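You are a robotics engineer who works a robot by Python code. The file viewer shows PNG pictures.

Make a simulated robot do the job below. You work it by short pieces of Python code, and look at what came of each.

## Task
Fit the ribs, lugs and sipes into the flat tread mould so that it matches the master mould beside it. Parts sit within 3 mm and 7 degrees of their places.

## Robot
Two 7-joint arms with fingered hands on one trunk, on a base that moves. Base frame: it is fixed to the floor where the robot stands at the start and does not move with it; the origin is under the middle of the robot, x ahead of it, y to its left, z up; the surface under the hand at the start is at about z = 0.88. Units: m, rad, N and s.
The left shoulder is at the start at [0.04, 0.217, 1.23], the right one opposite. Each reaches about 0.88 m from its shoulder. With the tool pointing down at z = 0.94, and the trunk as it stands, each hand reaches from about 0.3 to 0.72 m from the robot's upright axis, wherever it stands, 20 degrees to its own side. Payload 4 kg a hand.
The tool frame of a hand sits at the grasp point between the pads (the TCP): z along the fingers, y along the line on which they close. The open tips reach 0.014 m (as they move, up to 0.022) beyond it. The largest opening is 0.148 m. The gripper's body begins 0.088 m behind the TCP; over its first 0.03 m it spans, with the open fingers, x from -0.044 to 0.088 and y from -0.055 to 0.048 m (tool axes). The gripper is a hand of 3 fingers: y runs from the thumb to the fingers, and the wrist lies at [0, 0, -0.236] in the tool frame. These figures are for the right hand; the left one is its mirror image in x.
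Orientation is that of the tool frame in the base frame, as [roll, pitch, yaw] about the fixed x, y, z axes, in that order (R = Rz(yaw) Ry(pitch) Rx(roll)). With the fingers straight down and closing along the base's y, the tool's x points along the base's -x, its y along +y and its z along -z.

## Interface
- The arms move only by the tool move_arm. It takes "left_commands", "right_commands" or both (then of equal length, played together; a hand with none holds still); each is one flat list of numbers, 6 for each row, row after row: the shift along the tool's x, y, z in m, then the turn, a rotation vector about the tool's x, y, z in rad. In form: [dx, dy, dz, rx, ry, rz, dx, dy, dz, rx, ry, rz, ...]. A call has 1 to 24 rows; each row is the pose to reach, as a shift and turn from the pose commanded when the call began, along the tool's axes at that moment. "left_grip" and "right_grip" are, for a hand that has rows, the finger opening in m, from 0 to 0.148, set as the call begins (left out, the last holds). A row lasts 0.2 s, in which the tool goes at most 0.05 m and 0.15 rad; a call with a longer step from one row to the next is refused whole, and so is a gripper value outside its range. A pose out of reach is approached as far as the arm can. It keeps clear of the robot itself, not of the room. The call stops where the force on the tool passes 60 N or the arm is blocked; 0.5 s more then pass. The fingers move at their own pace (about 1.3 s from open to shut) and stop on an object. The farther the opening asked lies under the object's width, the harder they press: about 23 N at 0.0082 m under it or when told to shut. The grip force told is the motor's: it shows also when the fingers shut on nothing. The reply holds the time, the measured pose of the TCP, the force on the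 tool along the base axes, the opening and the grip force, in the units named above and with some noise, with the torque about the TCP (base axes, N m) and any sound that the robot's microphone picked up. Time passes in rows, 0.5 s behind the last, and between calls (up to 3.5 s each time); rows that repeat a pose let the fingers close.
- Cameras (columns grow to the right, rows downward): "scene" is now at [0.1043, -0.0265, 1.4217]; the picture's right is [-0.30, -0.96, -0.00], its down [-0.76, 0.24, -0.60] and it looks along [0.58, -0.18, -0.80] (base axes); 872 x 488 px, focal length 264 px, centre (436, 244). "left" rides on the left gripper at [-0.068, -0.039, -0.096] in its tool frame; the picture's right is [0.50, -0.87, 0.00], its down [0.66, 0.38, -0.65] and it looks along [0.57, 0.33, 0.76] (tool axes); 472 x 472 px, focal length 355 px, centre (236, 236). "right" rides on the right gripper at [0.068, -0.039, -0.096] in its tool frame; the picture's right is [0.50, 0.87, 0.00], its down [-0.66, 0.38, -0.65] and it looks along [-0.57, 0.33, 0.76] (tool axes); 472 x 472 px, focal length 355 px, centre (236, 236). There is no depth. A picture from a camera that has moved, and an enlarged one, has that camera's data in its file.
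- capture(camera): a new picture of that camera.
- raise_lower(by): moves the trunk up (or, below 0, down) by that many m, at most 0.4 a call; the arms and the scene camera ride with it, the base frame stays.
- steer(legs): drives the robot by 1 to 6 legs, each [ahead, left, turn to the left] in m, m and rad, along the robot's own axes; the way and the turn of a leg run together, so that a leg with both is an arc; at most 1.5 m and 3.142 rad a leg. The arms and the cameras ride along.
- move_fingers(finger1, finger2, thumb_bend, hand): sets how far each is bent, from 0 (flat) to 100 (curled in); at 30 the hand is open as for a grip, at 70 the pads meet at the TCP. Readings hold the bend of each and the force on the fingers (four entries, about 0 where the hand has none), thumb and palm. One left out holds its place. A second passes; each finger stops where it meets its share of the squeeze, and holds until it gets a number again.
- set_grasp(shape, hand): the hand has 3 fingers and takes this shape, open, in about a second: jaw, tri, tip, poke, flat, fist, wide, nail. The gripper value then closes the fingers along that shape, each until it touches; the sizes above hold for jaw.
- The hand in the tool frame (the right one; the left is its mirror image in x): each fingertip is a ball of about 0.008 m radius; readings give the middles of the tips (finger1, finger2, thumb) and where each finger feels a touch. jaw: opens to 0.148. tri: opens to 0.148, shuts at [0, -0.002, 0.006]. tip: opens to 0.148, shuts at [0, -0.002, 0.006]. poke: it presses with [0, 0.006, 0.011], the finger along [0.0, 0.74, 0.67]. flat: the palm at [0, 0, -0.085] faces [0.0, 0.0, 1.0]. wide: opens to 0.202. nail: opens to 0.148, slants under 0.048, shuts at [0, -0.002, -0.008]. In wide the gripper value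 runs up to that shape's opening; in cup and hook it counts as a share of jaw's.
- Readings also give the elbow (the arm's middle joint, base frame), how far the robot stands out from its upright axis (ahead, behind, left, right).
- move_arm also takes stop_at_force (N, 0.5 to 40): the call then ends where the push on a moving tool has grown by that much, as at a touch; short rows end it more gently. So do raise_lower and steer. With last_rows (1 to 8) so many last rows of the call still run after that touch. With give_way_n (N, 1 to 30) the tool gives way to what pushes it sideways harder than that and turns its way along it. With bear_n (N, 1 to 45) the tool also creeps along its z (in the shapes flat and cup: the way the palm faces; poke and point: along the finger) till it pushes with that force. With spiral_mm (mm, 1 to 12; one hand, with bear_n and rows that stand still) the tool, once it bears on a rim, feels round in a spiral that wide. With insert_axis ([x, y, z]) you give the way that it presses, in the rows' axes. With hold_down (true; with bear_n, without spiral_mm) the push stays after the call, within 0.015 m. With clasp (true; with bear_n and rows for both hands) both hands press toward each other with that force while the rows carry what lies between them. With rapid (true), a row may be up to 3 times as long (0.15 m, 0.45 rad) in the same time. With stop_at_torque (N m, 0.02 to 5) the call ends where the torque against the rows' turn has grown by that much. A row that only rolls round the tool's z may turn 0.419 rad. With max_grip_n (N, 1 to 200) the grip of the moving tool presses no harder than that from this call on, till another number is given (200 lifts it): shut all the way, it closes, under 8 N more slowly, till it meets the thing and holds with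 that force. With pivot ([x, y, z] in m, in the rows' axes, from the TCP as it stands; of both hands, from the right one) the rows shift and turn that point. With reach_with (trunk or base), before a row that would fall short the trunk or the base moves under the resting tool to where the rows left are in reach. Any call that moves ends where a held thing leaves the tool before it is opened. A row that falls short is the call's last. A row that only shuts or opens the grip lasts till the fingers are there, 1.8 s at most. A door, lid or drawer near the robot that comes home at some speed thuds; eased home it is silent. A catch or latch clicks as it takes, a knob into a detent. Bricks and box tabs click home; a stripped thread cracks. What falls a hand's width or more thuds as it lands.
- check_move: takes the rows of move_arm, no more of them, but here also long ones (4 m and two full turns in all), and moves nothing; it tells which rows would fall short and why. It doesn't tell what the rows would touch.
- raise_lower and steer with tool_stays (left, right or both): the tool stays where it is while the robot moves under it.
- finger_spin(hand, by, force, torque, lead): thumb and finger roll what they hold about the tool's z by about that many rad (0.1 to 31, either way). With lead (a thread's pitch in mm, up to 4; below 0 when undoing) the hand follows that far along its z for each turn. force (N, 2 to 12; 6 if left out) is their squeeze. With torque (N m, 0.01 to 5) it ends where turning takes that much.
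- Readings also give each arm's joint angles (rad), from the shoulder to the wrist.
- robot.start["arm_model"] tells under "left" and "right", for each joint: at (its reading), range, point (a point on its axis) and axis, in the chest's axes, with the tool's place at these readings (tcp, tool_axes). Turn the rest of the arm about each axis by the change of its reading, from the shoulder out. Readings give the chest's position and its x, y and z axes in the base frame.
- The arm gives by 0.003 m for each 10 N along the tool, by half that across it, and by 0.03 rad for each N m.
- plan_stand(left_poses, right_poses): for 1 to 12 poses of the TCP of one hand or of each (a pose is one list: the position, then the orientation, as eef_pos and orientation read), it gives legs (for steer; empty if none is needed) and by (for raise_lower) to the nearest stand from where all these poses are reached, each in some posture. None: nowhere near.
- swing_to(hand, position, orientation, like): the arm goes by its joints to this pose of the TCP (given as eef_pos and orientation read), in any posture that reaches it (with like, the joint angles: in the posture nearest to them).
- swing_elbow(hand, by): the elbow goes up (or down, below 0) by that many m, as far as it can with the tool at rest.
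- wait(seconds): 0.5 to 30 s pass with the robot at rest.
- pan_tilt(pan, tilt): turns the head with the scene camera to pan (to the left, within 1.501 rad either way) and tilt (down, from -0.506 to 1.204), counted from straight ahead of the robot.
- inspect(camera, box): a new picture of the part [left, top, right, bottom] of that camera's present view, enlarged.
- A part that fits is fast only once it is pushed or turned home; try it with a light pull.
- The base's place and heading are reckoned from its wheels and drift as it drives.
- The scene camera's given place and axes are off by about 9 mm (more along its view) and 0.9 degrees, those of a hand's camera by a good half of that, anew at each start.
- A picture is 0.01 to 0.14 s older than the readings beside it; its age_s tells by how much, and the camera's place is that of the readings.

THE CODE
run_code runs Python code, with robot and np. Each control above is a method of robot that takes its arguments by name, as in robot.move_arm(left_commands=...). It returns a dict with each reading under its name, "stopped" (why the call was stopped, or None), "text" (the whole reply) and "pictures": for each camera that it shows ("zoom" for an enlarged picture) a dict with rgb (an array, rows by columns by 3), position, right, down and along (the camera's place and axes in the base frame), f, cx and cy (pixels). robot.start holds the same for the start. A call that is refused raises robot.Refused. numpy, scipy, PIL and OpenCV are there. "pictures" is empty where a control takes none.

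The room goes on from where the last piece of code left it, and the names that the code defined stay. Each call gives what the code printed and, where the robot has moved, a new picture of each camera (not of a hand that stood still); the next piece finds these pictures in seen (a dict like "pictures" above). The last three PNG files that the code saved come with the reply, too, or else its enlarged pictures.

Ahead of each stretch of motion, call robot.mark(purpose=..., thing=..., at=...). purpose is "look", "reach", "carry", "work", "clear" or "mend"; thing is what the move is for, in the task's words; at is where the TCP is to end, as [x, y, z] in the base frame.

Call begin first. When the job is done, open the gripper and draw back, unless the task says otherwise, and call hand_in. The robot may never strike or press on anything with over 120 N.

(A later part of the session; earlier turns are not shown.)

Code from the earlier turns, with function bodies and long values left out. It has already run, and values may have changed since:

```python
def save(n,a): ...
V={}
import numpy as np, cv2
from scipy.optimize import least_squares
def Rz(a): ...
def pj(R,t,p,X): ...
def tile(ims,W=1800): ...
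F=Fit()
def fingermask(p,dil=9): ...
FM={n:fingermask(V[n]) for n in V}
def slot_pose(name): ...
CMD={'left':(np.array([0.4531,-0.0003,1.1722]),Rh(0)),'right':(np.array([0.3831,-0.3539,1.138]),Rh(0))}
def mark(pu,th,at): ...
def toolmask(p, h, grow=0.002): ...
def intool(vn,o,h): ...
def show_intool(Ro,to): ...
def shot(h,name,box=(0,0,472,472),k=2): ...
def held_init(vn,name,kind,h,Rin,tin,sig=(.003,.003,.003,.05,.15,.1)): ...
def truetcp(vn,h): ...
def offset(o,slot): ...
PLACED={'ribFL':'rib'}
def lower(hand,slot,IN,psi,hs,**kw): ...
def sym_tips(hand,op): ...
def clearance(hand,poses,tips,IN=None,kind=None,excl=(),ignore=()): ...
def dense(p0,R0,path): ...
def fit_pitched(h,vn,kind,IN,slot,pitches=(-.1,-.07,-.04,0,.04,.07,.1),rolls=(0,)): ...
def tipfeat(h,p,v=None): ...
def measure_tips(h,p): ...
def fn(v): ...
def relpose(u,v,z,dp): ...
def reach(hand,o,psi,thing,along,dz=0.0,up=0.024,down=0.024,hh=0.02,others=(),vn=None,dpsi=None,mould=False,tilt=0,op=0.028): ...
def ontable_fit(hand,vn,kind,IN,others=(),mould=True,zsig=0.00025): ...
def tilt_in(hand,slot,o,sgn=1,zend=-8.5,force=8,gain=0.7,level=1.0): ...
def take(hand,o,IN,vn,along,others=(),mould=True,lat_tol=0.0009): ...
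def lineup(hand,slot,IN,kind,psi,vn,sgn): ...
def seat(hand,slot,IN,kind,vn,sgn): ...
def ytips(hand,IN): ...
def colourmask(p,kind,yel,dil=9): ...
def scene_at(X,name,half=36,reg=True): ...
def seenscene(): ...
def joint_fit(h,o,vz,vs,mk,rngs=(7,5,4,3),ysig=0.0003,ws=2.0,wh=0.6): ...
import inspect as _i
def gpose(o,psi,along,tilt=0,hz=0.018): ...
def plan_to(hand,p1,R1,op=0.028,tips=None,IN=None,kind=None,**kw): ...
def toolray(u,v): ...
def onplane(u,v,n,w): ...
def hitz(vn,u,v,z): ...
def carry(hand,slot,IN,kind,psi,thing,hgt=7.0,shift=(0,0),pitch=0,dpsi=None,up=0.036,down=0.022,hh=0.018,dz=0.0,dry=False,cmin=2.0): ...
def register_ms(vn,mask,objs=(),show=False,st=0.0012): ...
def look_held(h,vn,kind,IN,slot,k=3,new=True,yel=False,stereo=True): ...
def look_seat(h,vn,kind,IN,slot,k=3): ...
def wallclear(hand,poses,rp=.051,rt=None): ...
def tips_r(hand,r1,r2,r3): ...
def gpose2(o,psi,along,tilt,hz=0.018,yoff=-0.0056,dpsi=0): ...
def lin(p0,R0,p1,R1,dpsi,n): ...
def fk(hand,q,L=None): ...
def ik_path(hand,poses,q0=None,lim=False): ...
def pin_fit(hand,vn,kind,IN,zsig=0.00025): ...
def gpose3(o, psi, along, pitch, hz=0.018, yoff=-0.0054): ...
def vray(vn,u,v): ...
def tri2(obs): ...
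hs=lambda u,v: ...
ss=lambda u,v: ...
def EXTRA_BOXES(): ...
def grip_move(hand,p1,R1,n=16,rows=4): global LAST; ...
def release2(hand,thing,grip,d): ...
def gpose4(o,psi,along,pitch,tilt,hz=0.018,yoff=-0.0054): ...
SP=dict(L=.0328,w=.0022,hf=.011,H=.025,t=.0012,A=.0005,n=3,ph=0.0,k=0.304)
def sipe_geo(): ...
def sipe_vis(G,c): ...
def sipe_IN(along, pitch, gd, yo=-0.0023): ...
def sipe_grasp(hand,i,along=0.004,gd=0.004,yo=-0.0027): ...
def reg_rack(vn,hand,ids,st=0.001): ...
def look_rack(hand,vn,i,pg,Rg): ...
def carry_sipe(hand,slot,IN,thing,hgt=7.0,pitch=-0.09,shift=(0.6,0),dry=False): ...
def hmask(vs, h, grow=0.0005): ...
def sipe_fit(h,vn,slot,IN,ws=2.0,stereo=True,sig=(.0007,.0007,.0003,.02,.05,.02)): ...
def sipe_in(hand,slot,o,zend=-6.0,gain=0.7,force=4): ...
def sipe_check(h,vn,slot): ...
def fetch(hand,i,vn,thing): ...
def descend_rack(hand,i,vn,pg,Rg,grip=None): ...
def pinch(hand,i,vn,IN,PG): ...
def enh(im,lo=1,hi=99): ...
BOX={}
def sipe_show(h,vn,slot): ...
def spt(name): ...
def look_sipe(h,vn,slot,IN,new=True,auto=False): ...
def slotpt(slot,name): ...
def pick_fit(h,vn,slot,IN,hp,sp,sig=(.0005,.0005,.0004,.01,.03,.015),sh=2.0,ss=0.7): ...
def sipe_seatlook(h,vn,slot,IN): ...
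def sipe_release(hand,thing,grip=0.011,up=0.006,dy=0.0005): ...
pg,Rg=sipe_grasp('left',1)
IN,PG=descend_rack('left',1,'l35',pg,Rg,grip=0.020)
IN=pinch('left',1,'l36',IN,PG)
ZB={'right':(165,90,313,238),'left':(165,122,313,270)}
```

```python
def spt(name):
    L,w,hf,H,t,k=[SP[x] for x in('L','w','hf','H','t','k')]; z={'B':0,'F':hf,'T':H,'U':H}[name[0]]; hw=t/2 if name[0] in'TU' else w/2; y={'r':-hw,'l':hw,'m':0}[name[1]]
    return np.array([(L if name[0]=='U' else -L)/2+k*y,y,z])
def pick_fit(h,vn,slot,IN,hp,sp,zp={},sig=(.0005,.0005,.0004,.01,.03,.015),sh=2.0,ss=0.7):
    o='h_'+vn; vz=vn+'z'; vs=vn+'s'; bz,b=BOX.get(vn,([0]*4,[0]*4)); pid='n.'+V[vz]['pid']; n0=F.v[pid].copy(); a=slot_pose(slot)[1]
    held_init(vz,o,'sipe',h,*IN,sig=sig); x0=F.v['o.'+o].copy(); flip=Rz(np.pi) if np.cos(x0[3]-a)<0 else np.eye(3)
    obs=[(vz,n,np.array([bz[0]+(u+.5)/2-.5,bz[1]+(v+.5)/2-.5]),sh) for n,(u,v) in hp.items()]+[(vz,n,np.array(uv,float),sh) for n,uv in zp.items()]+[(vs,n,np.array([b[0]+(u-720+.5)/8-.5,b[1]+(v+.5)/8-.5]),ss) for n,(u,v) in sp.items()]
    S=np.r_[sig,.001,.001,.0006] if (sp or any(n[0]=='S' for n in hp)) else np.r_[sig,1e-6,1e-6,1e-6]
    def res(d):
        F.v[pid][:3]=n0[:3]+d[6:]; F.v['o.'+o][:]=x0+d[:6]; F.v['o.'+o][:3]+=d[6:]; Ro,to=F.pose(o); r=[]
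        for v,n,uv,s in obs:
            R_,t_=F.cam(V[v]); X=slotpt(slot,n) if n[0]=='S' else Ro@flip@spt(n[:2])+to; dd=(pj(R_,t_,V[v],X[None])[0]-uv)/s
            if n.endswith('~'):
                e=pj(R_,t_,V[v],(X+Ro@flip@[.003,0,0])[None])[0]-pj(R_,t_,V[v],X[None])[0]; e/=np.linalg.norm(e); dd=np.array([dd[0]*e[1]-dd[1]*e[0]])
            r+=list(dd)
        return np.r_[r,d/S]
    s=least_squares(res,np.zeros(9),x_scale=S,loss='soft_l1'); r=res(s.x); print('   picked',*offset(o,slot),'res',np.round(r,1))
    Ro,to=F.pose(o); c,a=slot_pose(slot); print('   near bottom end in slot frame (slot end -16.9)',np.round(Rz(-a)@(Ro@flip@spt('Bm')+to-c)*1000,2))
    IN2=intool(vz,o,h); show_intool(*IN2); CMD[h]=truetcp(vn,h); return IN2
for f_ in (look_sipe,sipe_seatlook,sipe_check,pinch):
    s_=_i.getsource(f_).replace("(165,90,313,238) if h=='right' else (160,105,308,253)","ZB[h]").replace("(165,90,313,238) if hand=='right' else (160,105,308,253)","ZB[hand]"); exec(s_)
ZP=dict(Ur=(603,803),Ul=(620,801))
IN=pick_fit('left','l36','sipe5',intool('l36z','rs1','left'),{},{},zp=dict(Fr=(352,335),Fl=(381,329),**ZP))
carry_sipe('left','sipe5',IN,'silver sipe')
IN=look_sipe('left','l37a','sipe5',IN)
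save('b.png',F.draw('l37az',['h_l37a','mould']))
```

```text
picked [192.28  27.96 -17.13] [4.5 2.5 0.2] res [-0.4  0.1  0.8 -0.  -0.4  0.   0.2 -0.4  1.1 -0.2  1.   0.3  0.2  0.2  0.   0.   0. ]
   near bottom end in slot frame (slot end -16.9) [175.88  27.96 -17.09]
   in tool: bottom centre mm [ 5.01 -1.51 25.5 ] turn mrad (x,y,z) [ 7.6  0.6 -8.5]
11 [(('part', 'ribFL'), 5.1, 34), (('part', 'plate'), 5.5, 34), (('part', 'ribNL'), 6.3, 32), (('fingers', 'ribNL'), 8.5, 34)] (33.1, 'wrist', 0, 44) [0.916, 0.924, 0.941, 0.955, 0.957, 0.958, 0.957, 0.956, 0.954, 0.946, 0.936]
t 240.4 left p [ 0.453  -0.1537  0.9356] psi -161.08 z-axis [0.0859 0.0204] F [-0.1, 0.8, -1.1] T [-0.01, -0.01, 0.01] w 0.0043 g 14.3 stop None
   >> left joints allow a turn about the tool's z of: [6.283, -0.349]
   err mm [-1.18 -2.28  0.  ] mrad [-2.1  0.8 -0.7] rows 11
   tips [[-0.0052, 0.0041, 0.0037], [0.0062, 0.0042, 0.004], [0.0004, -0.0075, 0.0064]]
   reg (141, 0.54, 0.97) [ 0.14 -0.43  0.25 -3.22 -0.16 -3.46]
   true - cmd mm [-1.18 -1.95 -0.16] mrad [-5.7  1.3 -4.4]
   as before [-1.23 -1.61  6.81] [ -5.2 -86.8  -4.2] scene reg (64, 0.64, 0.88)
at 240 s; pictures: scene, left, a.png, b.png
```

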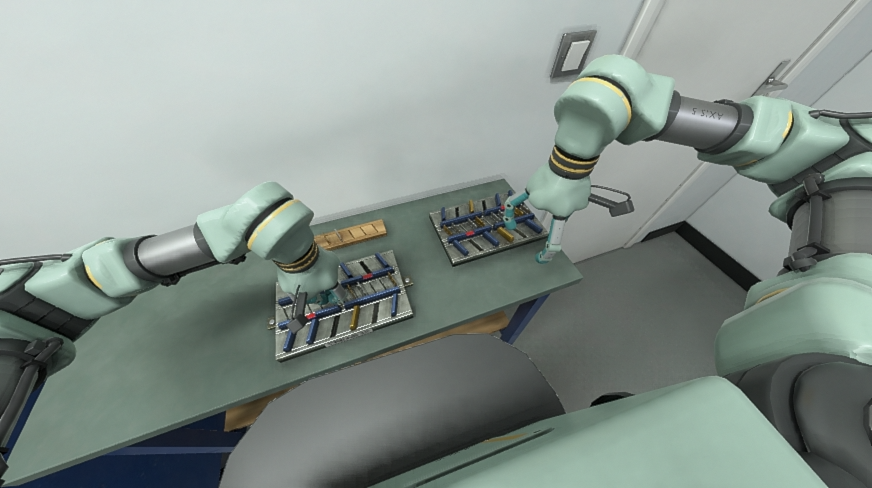

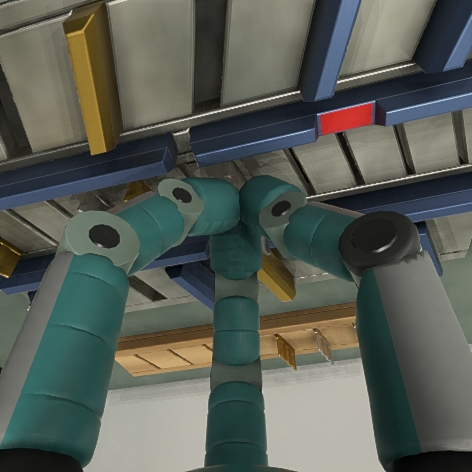

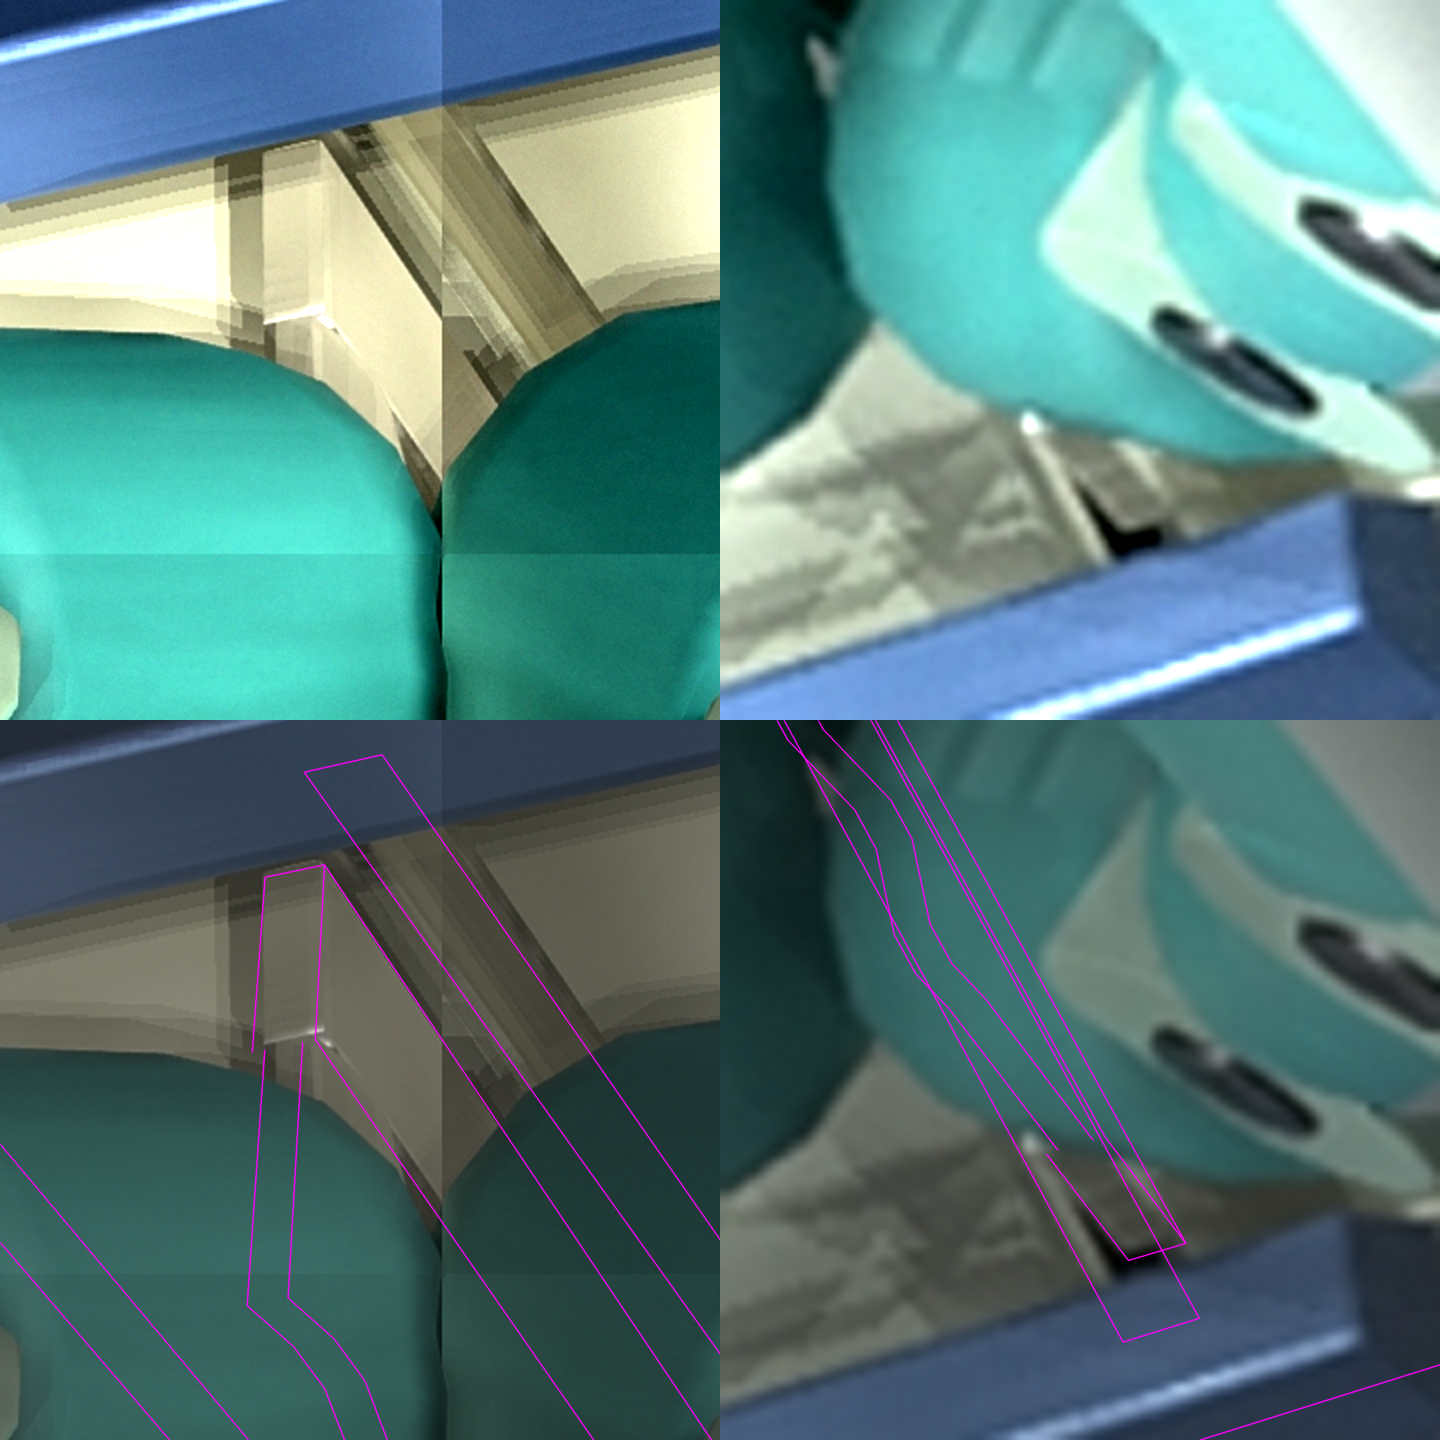

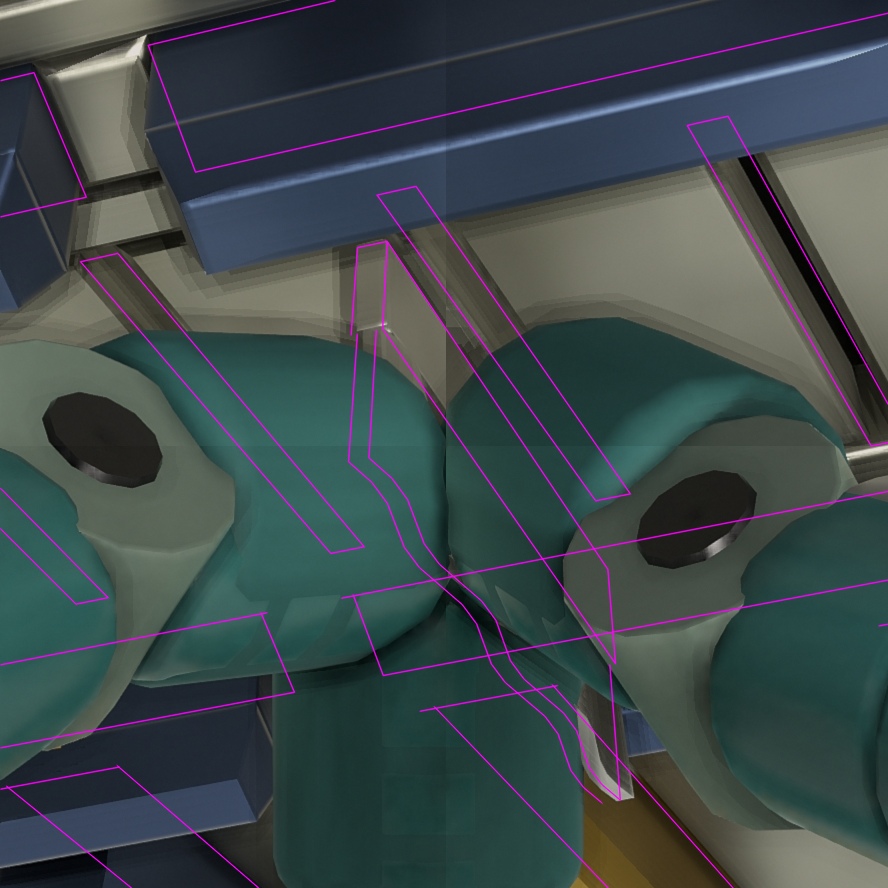

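```python
PFS=_i.getsource(pick_fit).replace("S=np.r_[sig,.001,.001,.0006] if (sp or any(n[0]=='S' for n in hp)) else np.r_[sig,1e-6,1e-6,1e-6]","S=np.r_[sig,.001,.001,.0006] if any(n[0]=='S' for n in hp) else (np.r_[sig,.0004,.0004,.0004] if sp else np.r_[sig,1e-6,1e-6,1e-6])").replace("e=pj(R_,t_,V[v],(X+Ro@flip@[.003,0,0])[None])","e=pj(R_,t_,V[v],(X+(Rz(a) if n[0]=='S' else Ro@flip)@[.003,0,0])[None])"); exec(PFS)
ZP=dict(Ur=(616,800),Ul=(634,797))
IN=pick_fit('left','l37a','sipe5',IN,dict(Br=(263,153),Bl=(321,141),Fr=(265,322),Fl=(324,309)),dict(Bl=(1122,531),Br=(1172,516),Fl=(1034,425)),zp=ZP,sig=(.0006,.0006,.0004,.015,.05,.015))
e,ro=offset('h_l37a','sipe5'); assert abs(e[1])<3.5 and e[2]>4
lower('left','sipe5',IN,199,[((e[2]+3.2)/2,(0.9,0.15*e[1]),-0.09),(3.2,(0.9,0.15*e[1]),-0.09)])
IN=look_sipe('left','l37b','sipe5',IN)
save('b.png',F.draw('l37bz',['h_l37b','mould']))
```

```text
picked [-0.95 -1.52  7.54] [-42.1 -89.5  -3.8] res [ 0.4  0.4  0.8  0.1 -0.8  0.6  0.3  0.3 -0.4 -0.6 -0.2 -0.8  0.1  0.1  1.3 -0.4 -0.7  1.2 -0.8  0.1  1.2  0.  -0.7 -0.2  1.7  0.2  0.6]
   near bottom end in slot frame (slot end -16.9) [-17.28  -1.49   6.08]
   in tool: bottom centre mm [ 4.66 -1.73 24.99] turn mrad (x,y,z) [-29.2   3.5 -10.4]
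t 241.2 left p [ 0.4539 -0.1524  0.9306] psi -160.62 z-axis [0.0785 0.0629] F [0.3, -0.3, 0.7] T [0.0, -0.01, 0.01] w 0.0042 g 14.0 stop None
   >> left joints allow a turn about the tool's z of: [6.283, -0.349]
   err mm [-1.46  0.06 -0.67] mrad [ 6.1 -7.1  5.6] rows 2
   reg (124, 0.49, 0.9) [ 0.14  0.05 -0.45 -4.96 -1.63 -1.05]
   true - cmd mm [-1.25  0.82 -0.58] mrad [ 0.8 -8.4  4.9]
   as before [0.19 0.95 2.67] [ -1.8 -98.1   5. ] scene reg (66, 0.79, 0.98)
at 241 s; pictures: scene, left, a.png, b.png
```

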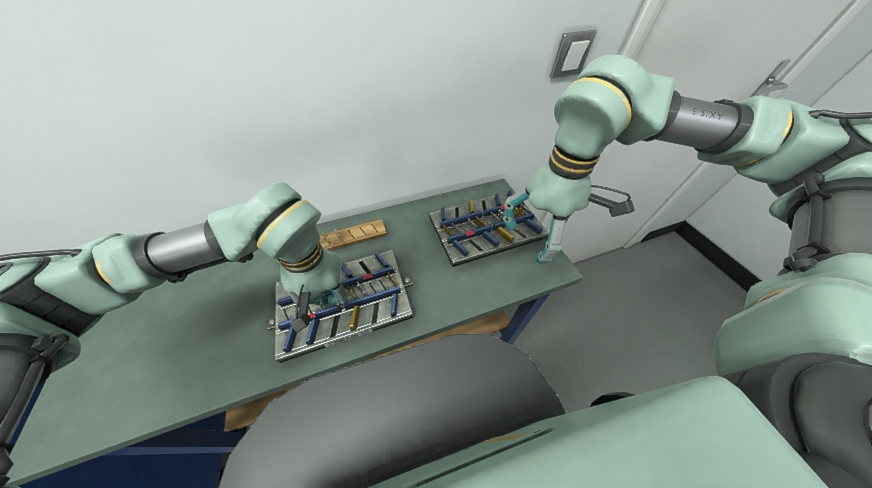

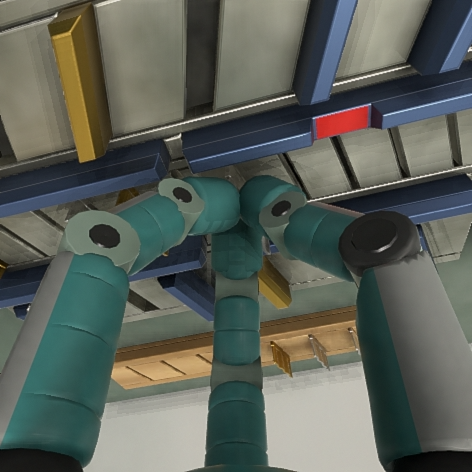

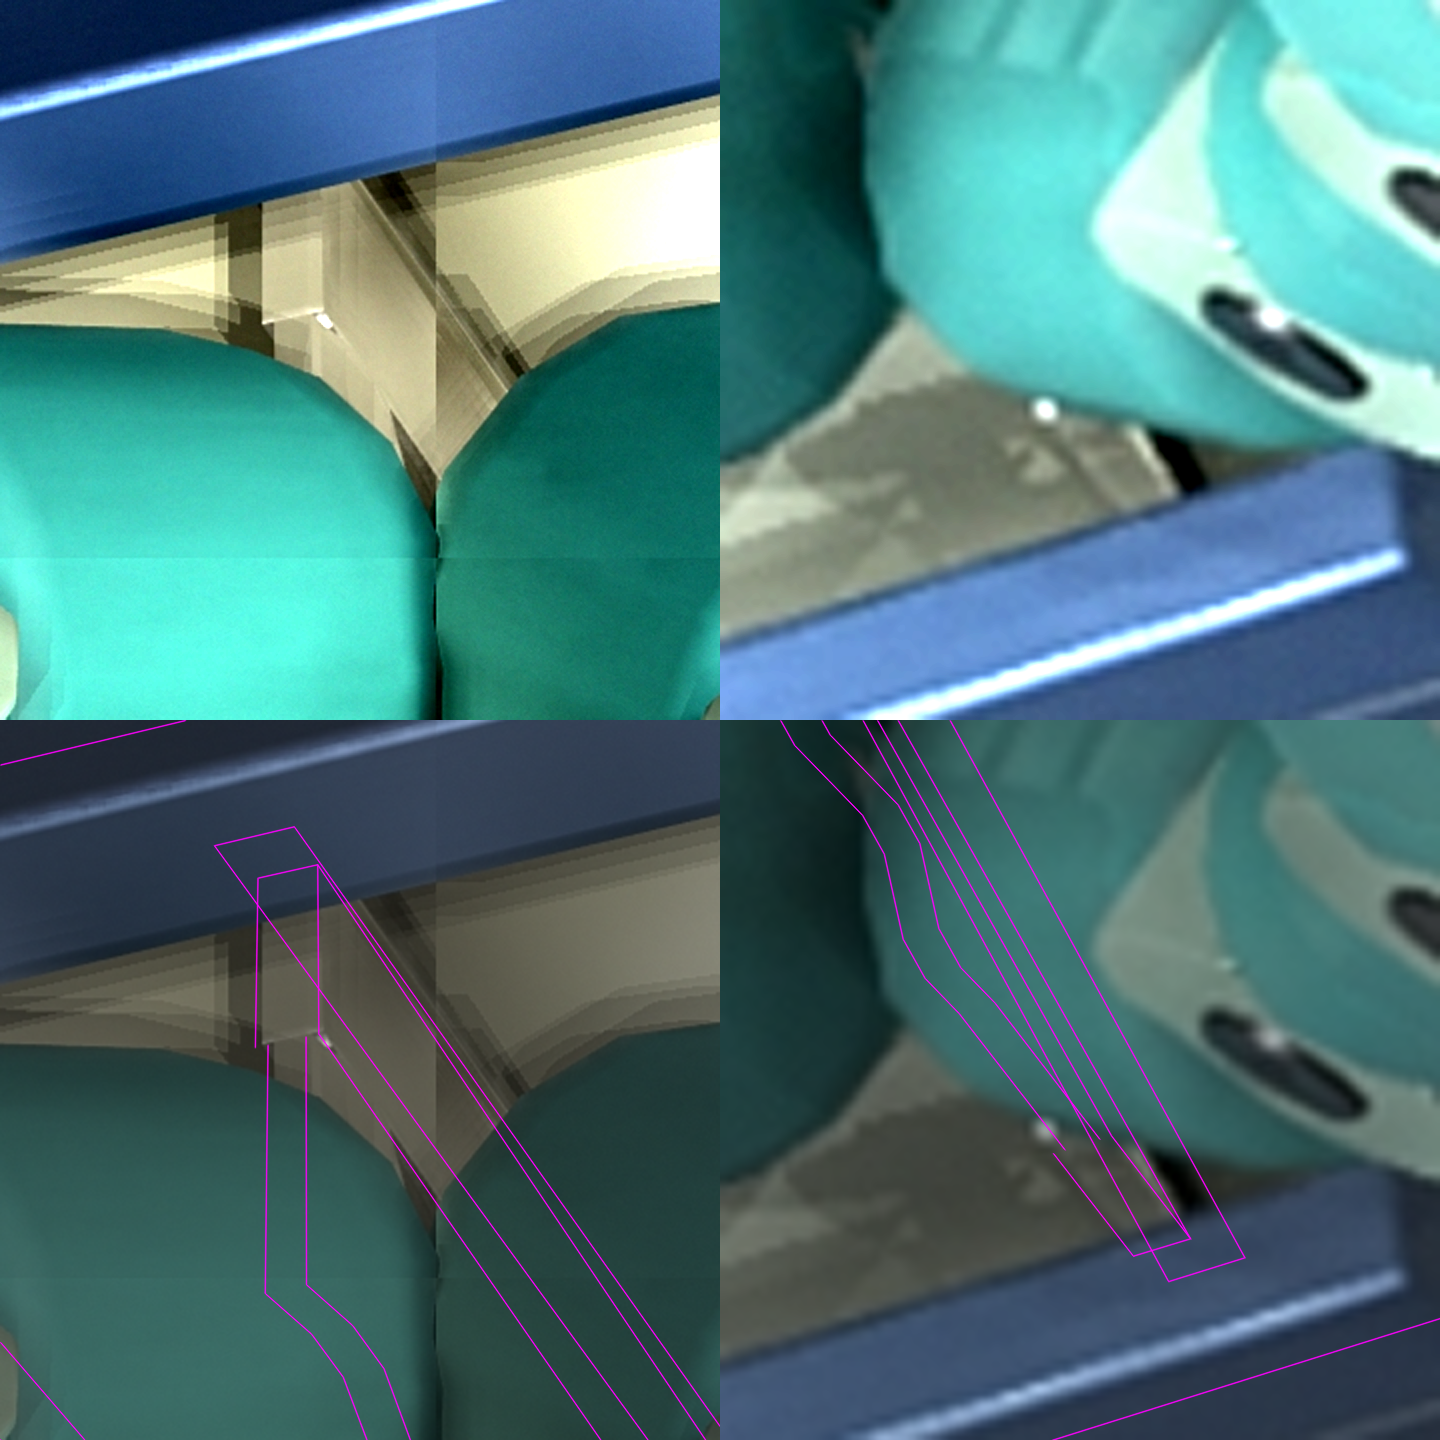

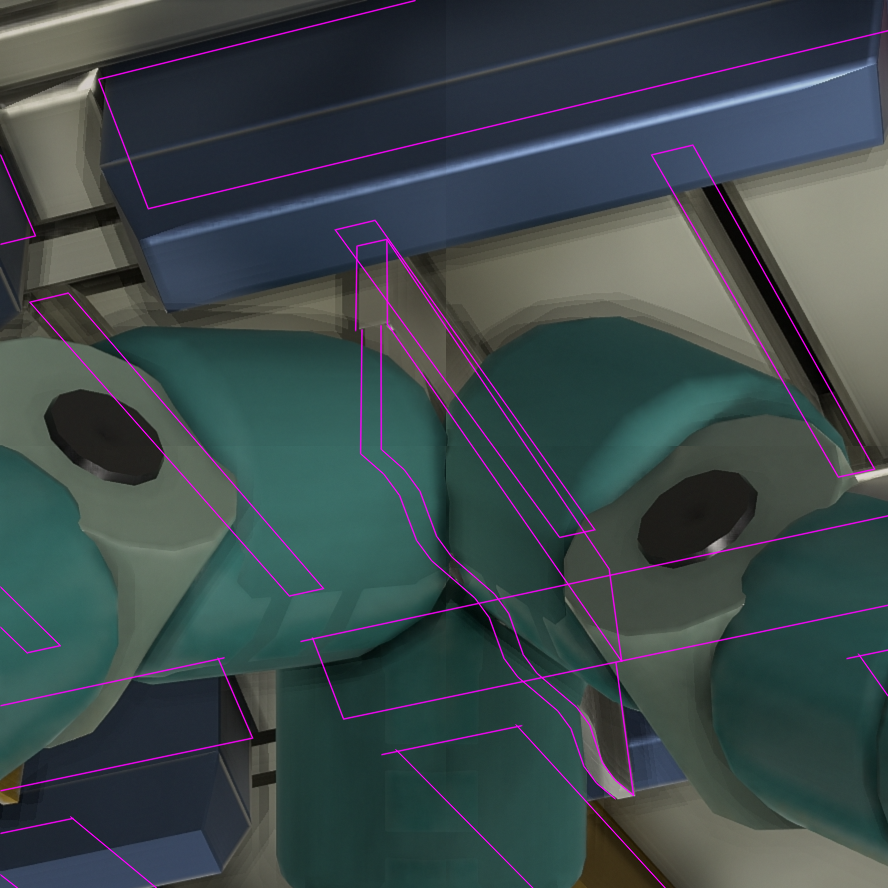

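```python
IN=pick_fit('left','l37b','sipe5',IN,{'Fr':(263,324),'Fl':(322,311),'Bl~':(480,362)},{'Br~':(1162,463),'Fl':(1046,412)},zp=ZP,sig=(.0003,.0003,.0003,.008,.02,.01))
e,ro=offset('h_l37b','sipe5')
lower('left','sipe5',IN,199,[(2.9,(0.8,0.0),-0.09)])
IN=look_sipe('left','l37c','sipe5',IN)
```

```text
picked [1.11 0.93 2.96] [   8.9 -101.6    4.4] res [-0.2  0.4  0.9  0.2 -1.1 -0.2 -0.3 -0.  -0.4  0.3  0.4  0.4 -0.2  1.1  0.2 -0.1  0.5 -0.4  2.3 -0.   0.6]
   near bottom end in slot frame (slot end -16.9) [-15.2    0.87   1.29]
   in tool: bottom centre mm [ 4.72 -2.05 24.95] turn mrad (x,y,z) [-18.5   7.   -9.4]
t 241.7 left p [ 0.4552 -0.1535  0.9297] psi -161.11 z-axis [0.0661 0.0568] F [-0.1, -0.5, 0.5] T [-0.03, 0.0, -0.03] w 0.0039 g 14.2 stop None
   >> left joints allow a turn about the tool's z of: [6.283, -0.524]
   err mm [-0.03 -1.18 -1.27] mrad [11.9  6.1 -2.7] rows 1
   reg (131, 0.68, 1.0) [-0.14  0.54  0.08 -4.48 -0.63 -3.62]
   true - cmd mm [-0.39 -0.1  -0.55] mrad [ 6.8  5.  -6.8]
   as before [0.35 0.19 2.36] [  7.8 -87.6  -7.1] scene reg (67, 0.92, 0.98)
at 242 s; pictures: scene, a.png
```

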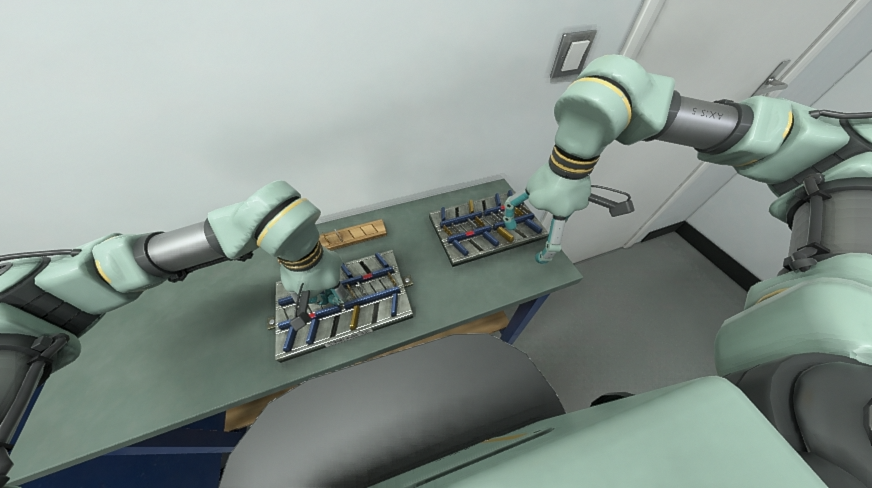

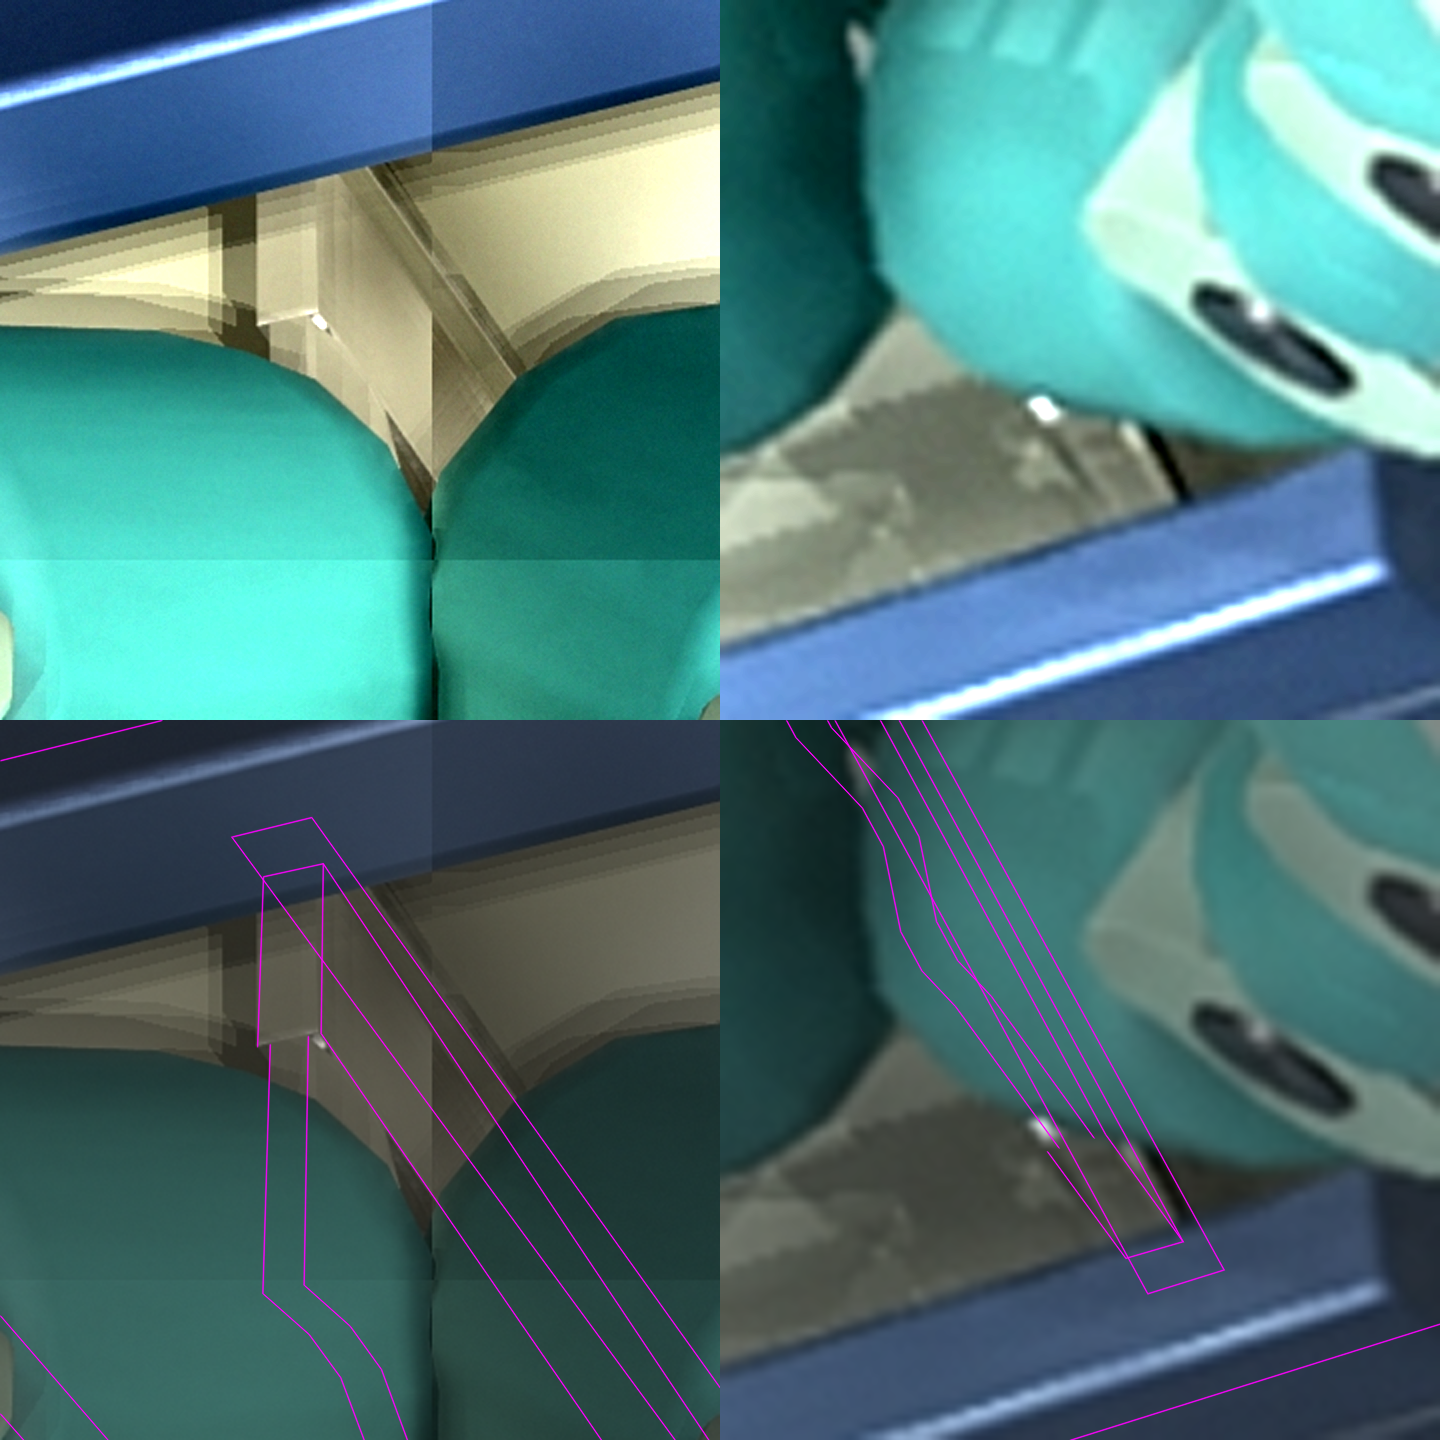

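```python
sipe_in('left','sipe5','h_l37c',zend=-5.8,gain=0.7)
sipe_seatlook('left','l37d','sipe5',IN)
save('b.png',F.draw('l37dz',['h_l37d','mould']))
```

```text
[(('fingers', 'ribFL'), 2.3, 0), (('fingers', 'ribNL'), 2.4, 0), (('fingers', 'plate'), 4.9, 0), (('fingers', 'ribNR'), 5.3, 0)]
t 243.8 left p [ 0.4566 -0.1528  0.922 ] psi -161.28 z-axis [-0.0174  0.0201] F [0.4, 0.4, 0.0] T [-0.03, 0.01, 0.01] w 0.0034 g 14.3 stop None
   >> left joints allow a turn about the tool's z of: [6.109, -0.524]
   err mm [-0.   -0.81 -0.76] mrad [-2.2  2.2  3.7] rows 9
   reg (118, 0.49, 0.8) [-0.13  0.5   0.17 -3.05 -2.7  -2.01]
   if unmoved in hand [ 0.04 -0.12 -5.74] [ 2.4  1.5 -5.8]
   true - cmd mm [0.07 0.03 0.08]
at 244 s; pictures: scene, left, a.png, b.png
```

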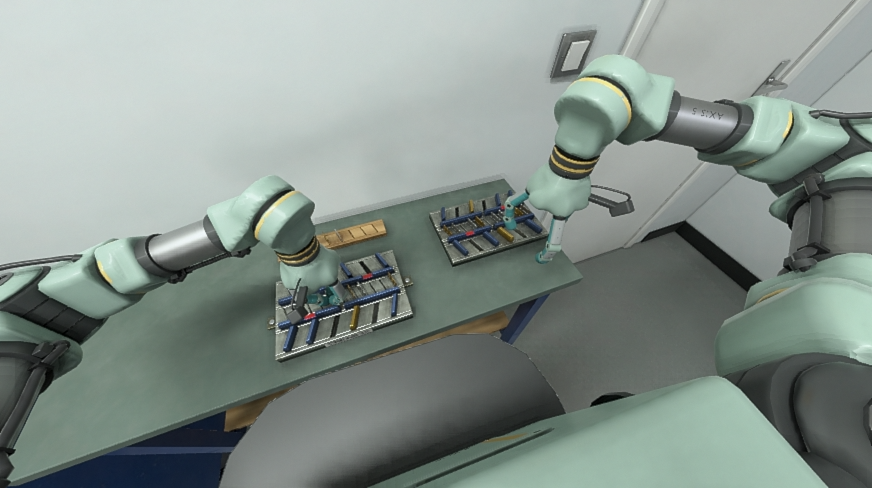

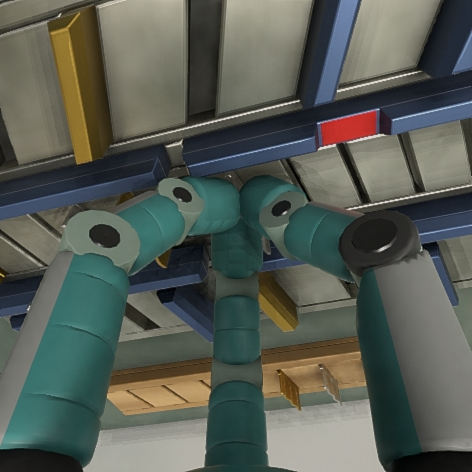

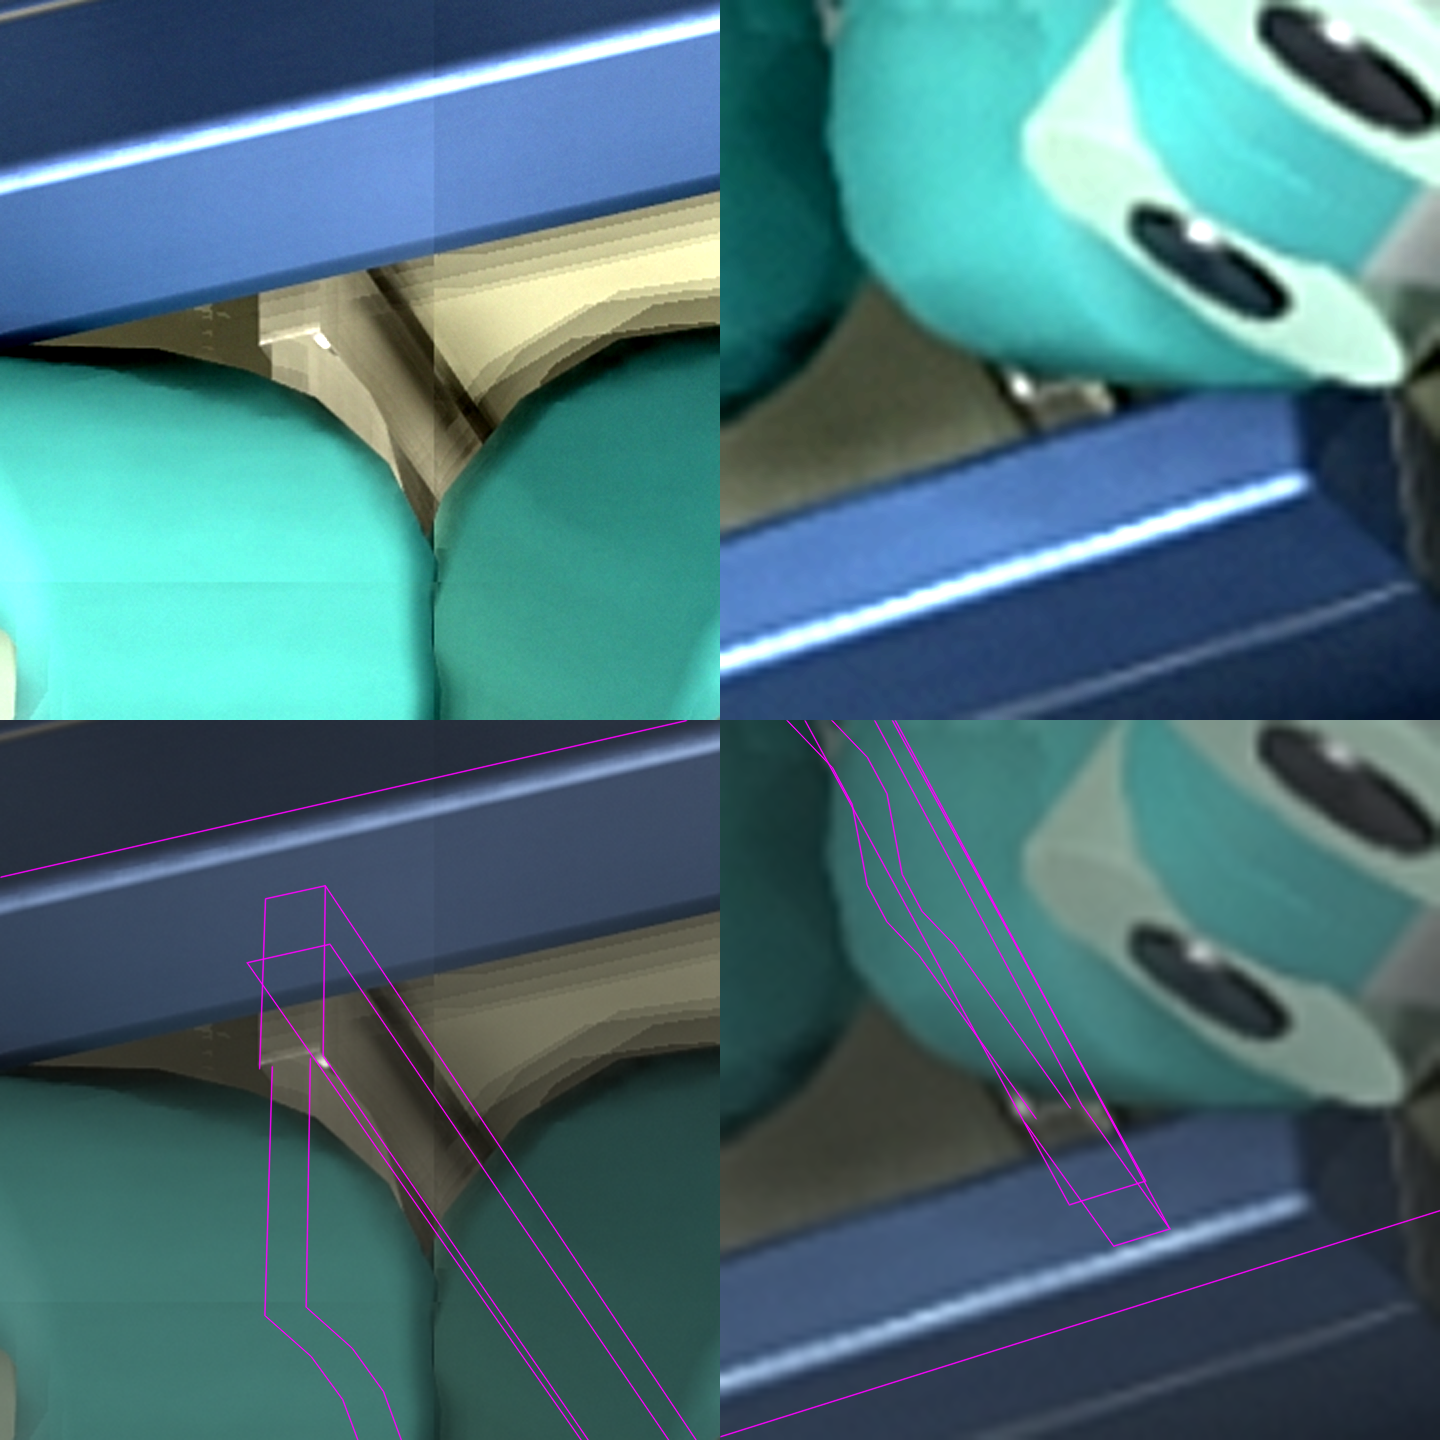

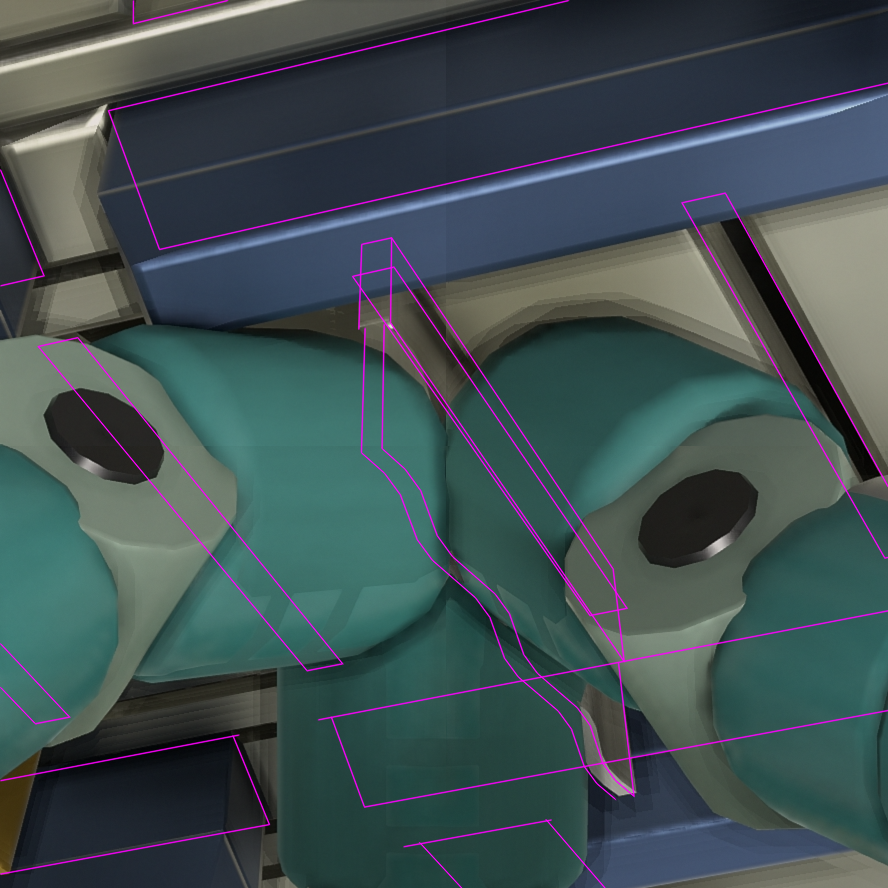

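```python
sipe_release('left','silver sipe',grip=0.012,up=0.0055); PLACED['sipe5']='sipe'
sipe_check('left','l37e','sipe5'); save('b.png',F.draw('l37ez',['h_l37e','mould']))
```

```text
[(('fingers', 'ribNL'), 1.3, 0), (('fingers', 'ribFL'), 2.0, 0), (('fingers', 'ribNR'), 4.7, 0), (('fingers', 'plate'), 10.8, 0)]
t 245.7 left p [ 0.4565 -0.1528  0.9283] psi -161.34 z-axis [-0.017   0.0191] F [-0.8, -0.3, 0.0] T [0.0, 0.03, 0.0] w 0.0122 g 0.1 stop None
   >> left joints allow a turn about the tool's z of: [6.109, -0.524]
   tips [[-0.0125, 0.0074, 0.0057], [0.0111, 0.007, 0.0064], [0.0002, -0.0136, 0.0058]] [0.0, 0.0, 0.0, 0.0, 0.0, 0.0]
   reg (124, 0.74, 1.0) [ 0.24  0.23  0.12 -0.63  0.19 -4.36]
   hand 0.73 [-0.09 -0.1  -9.17] [-40.5  -9.5  -4.1]
at 246 s; pictures: scene, left, a.png, b.png
```

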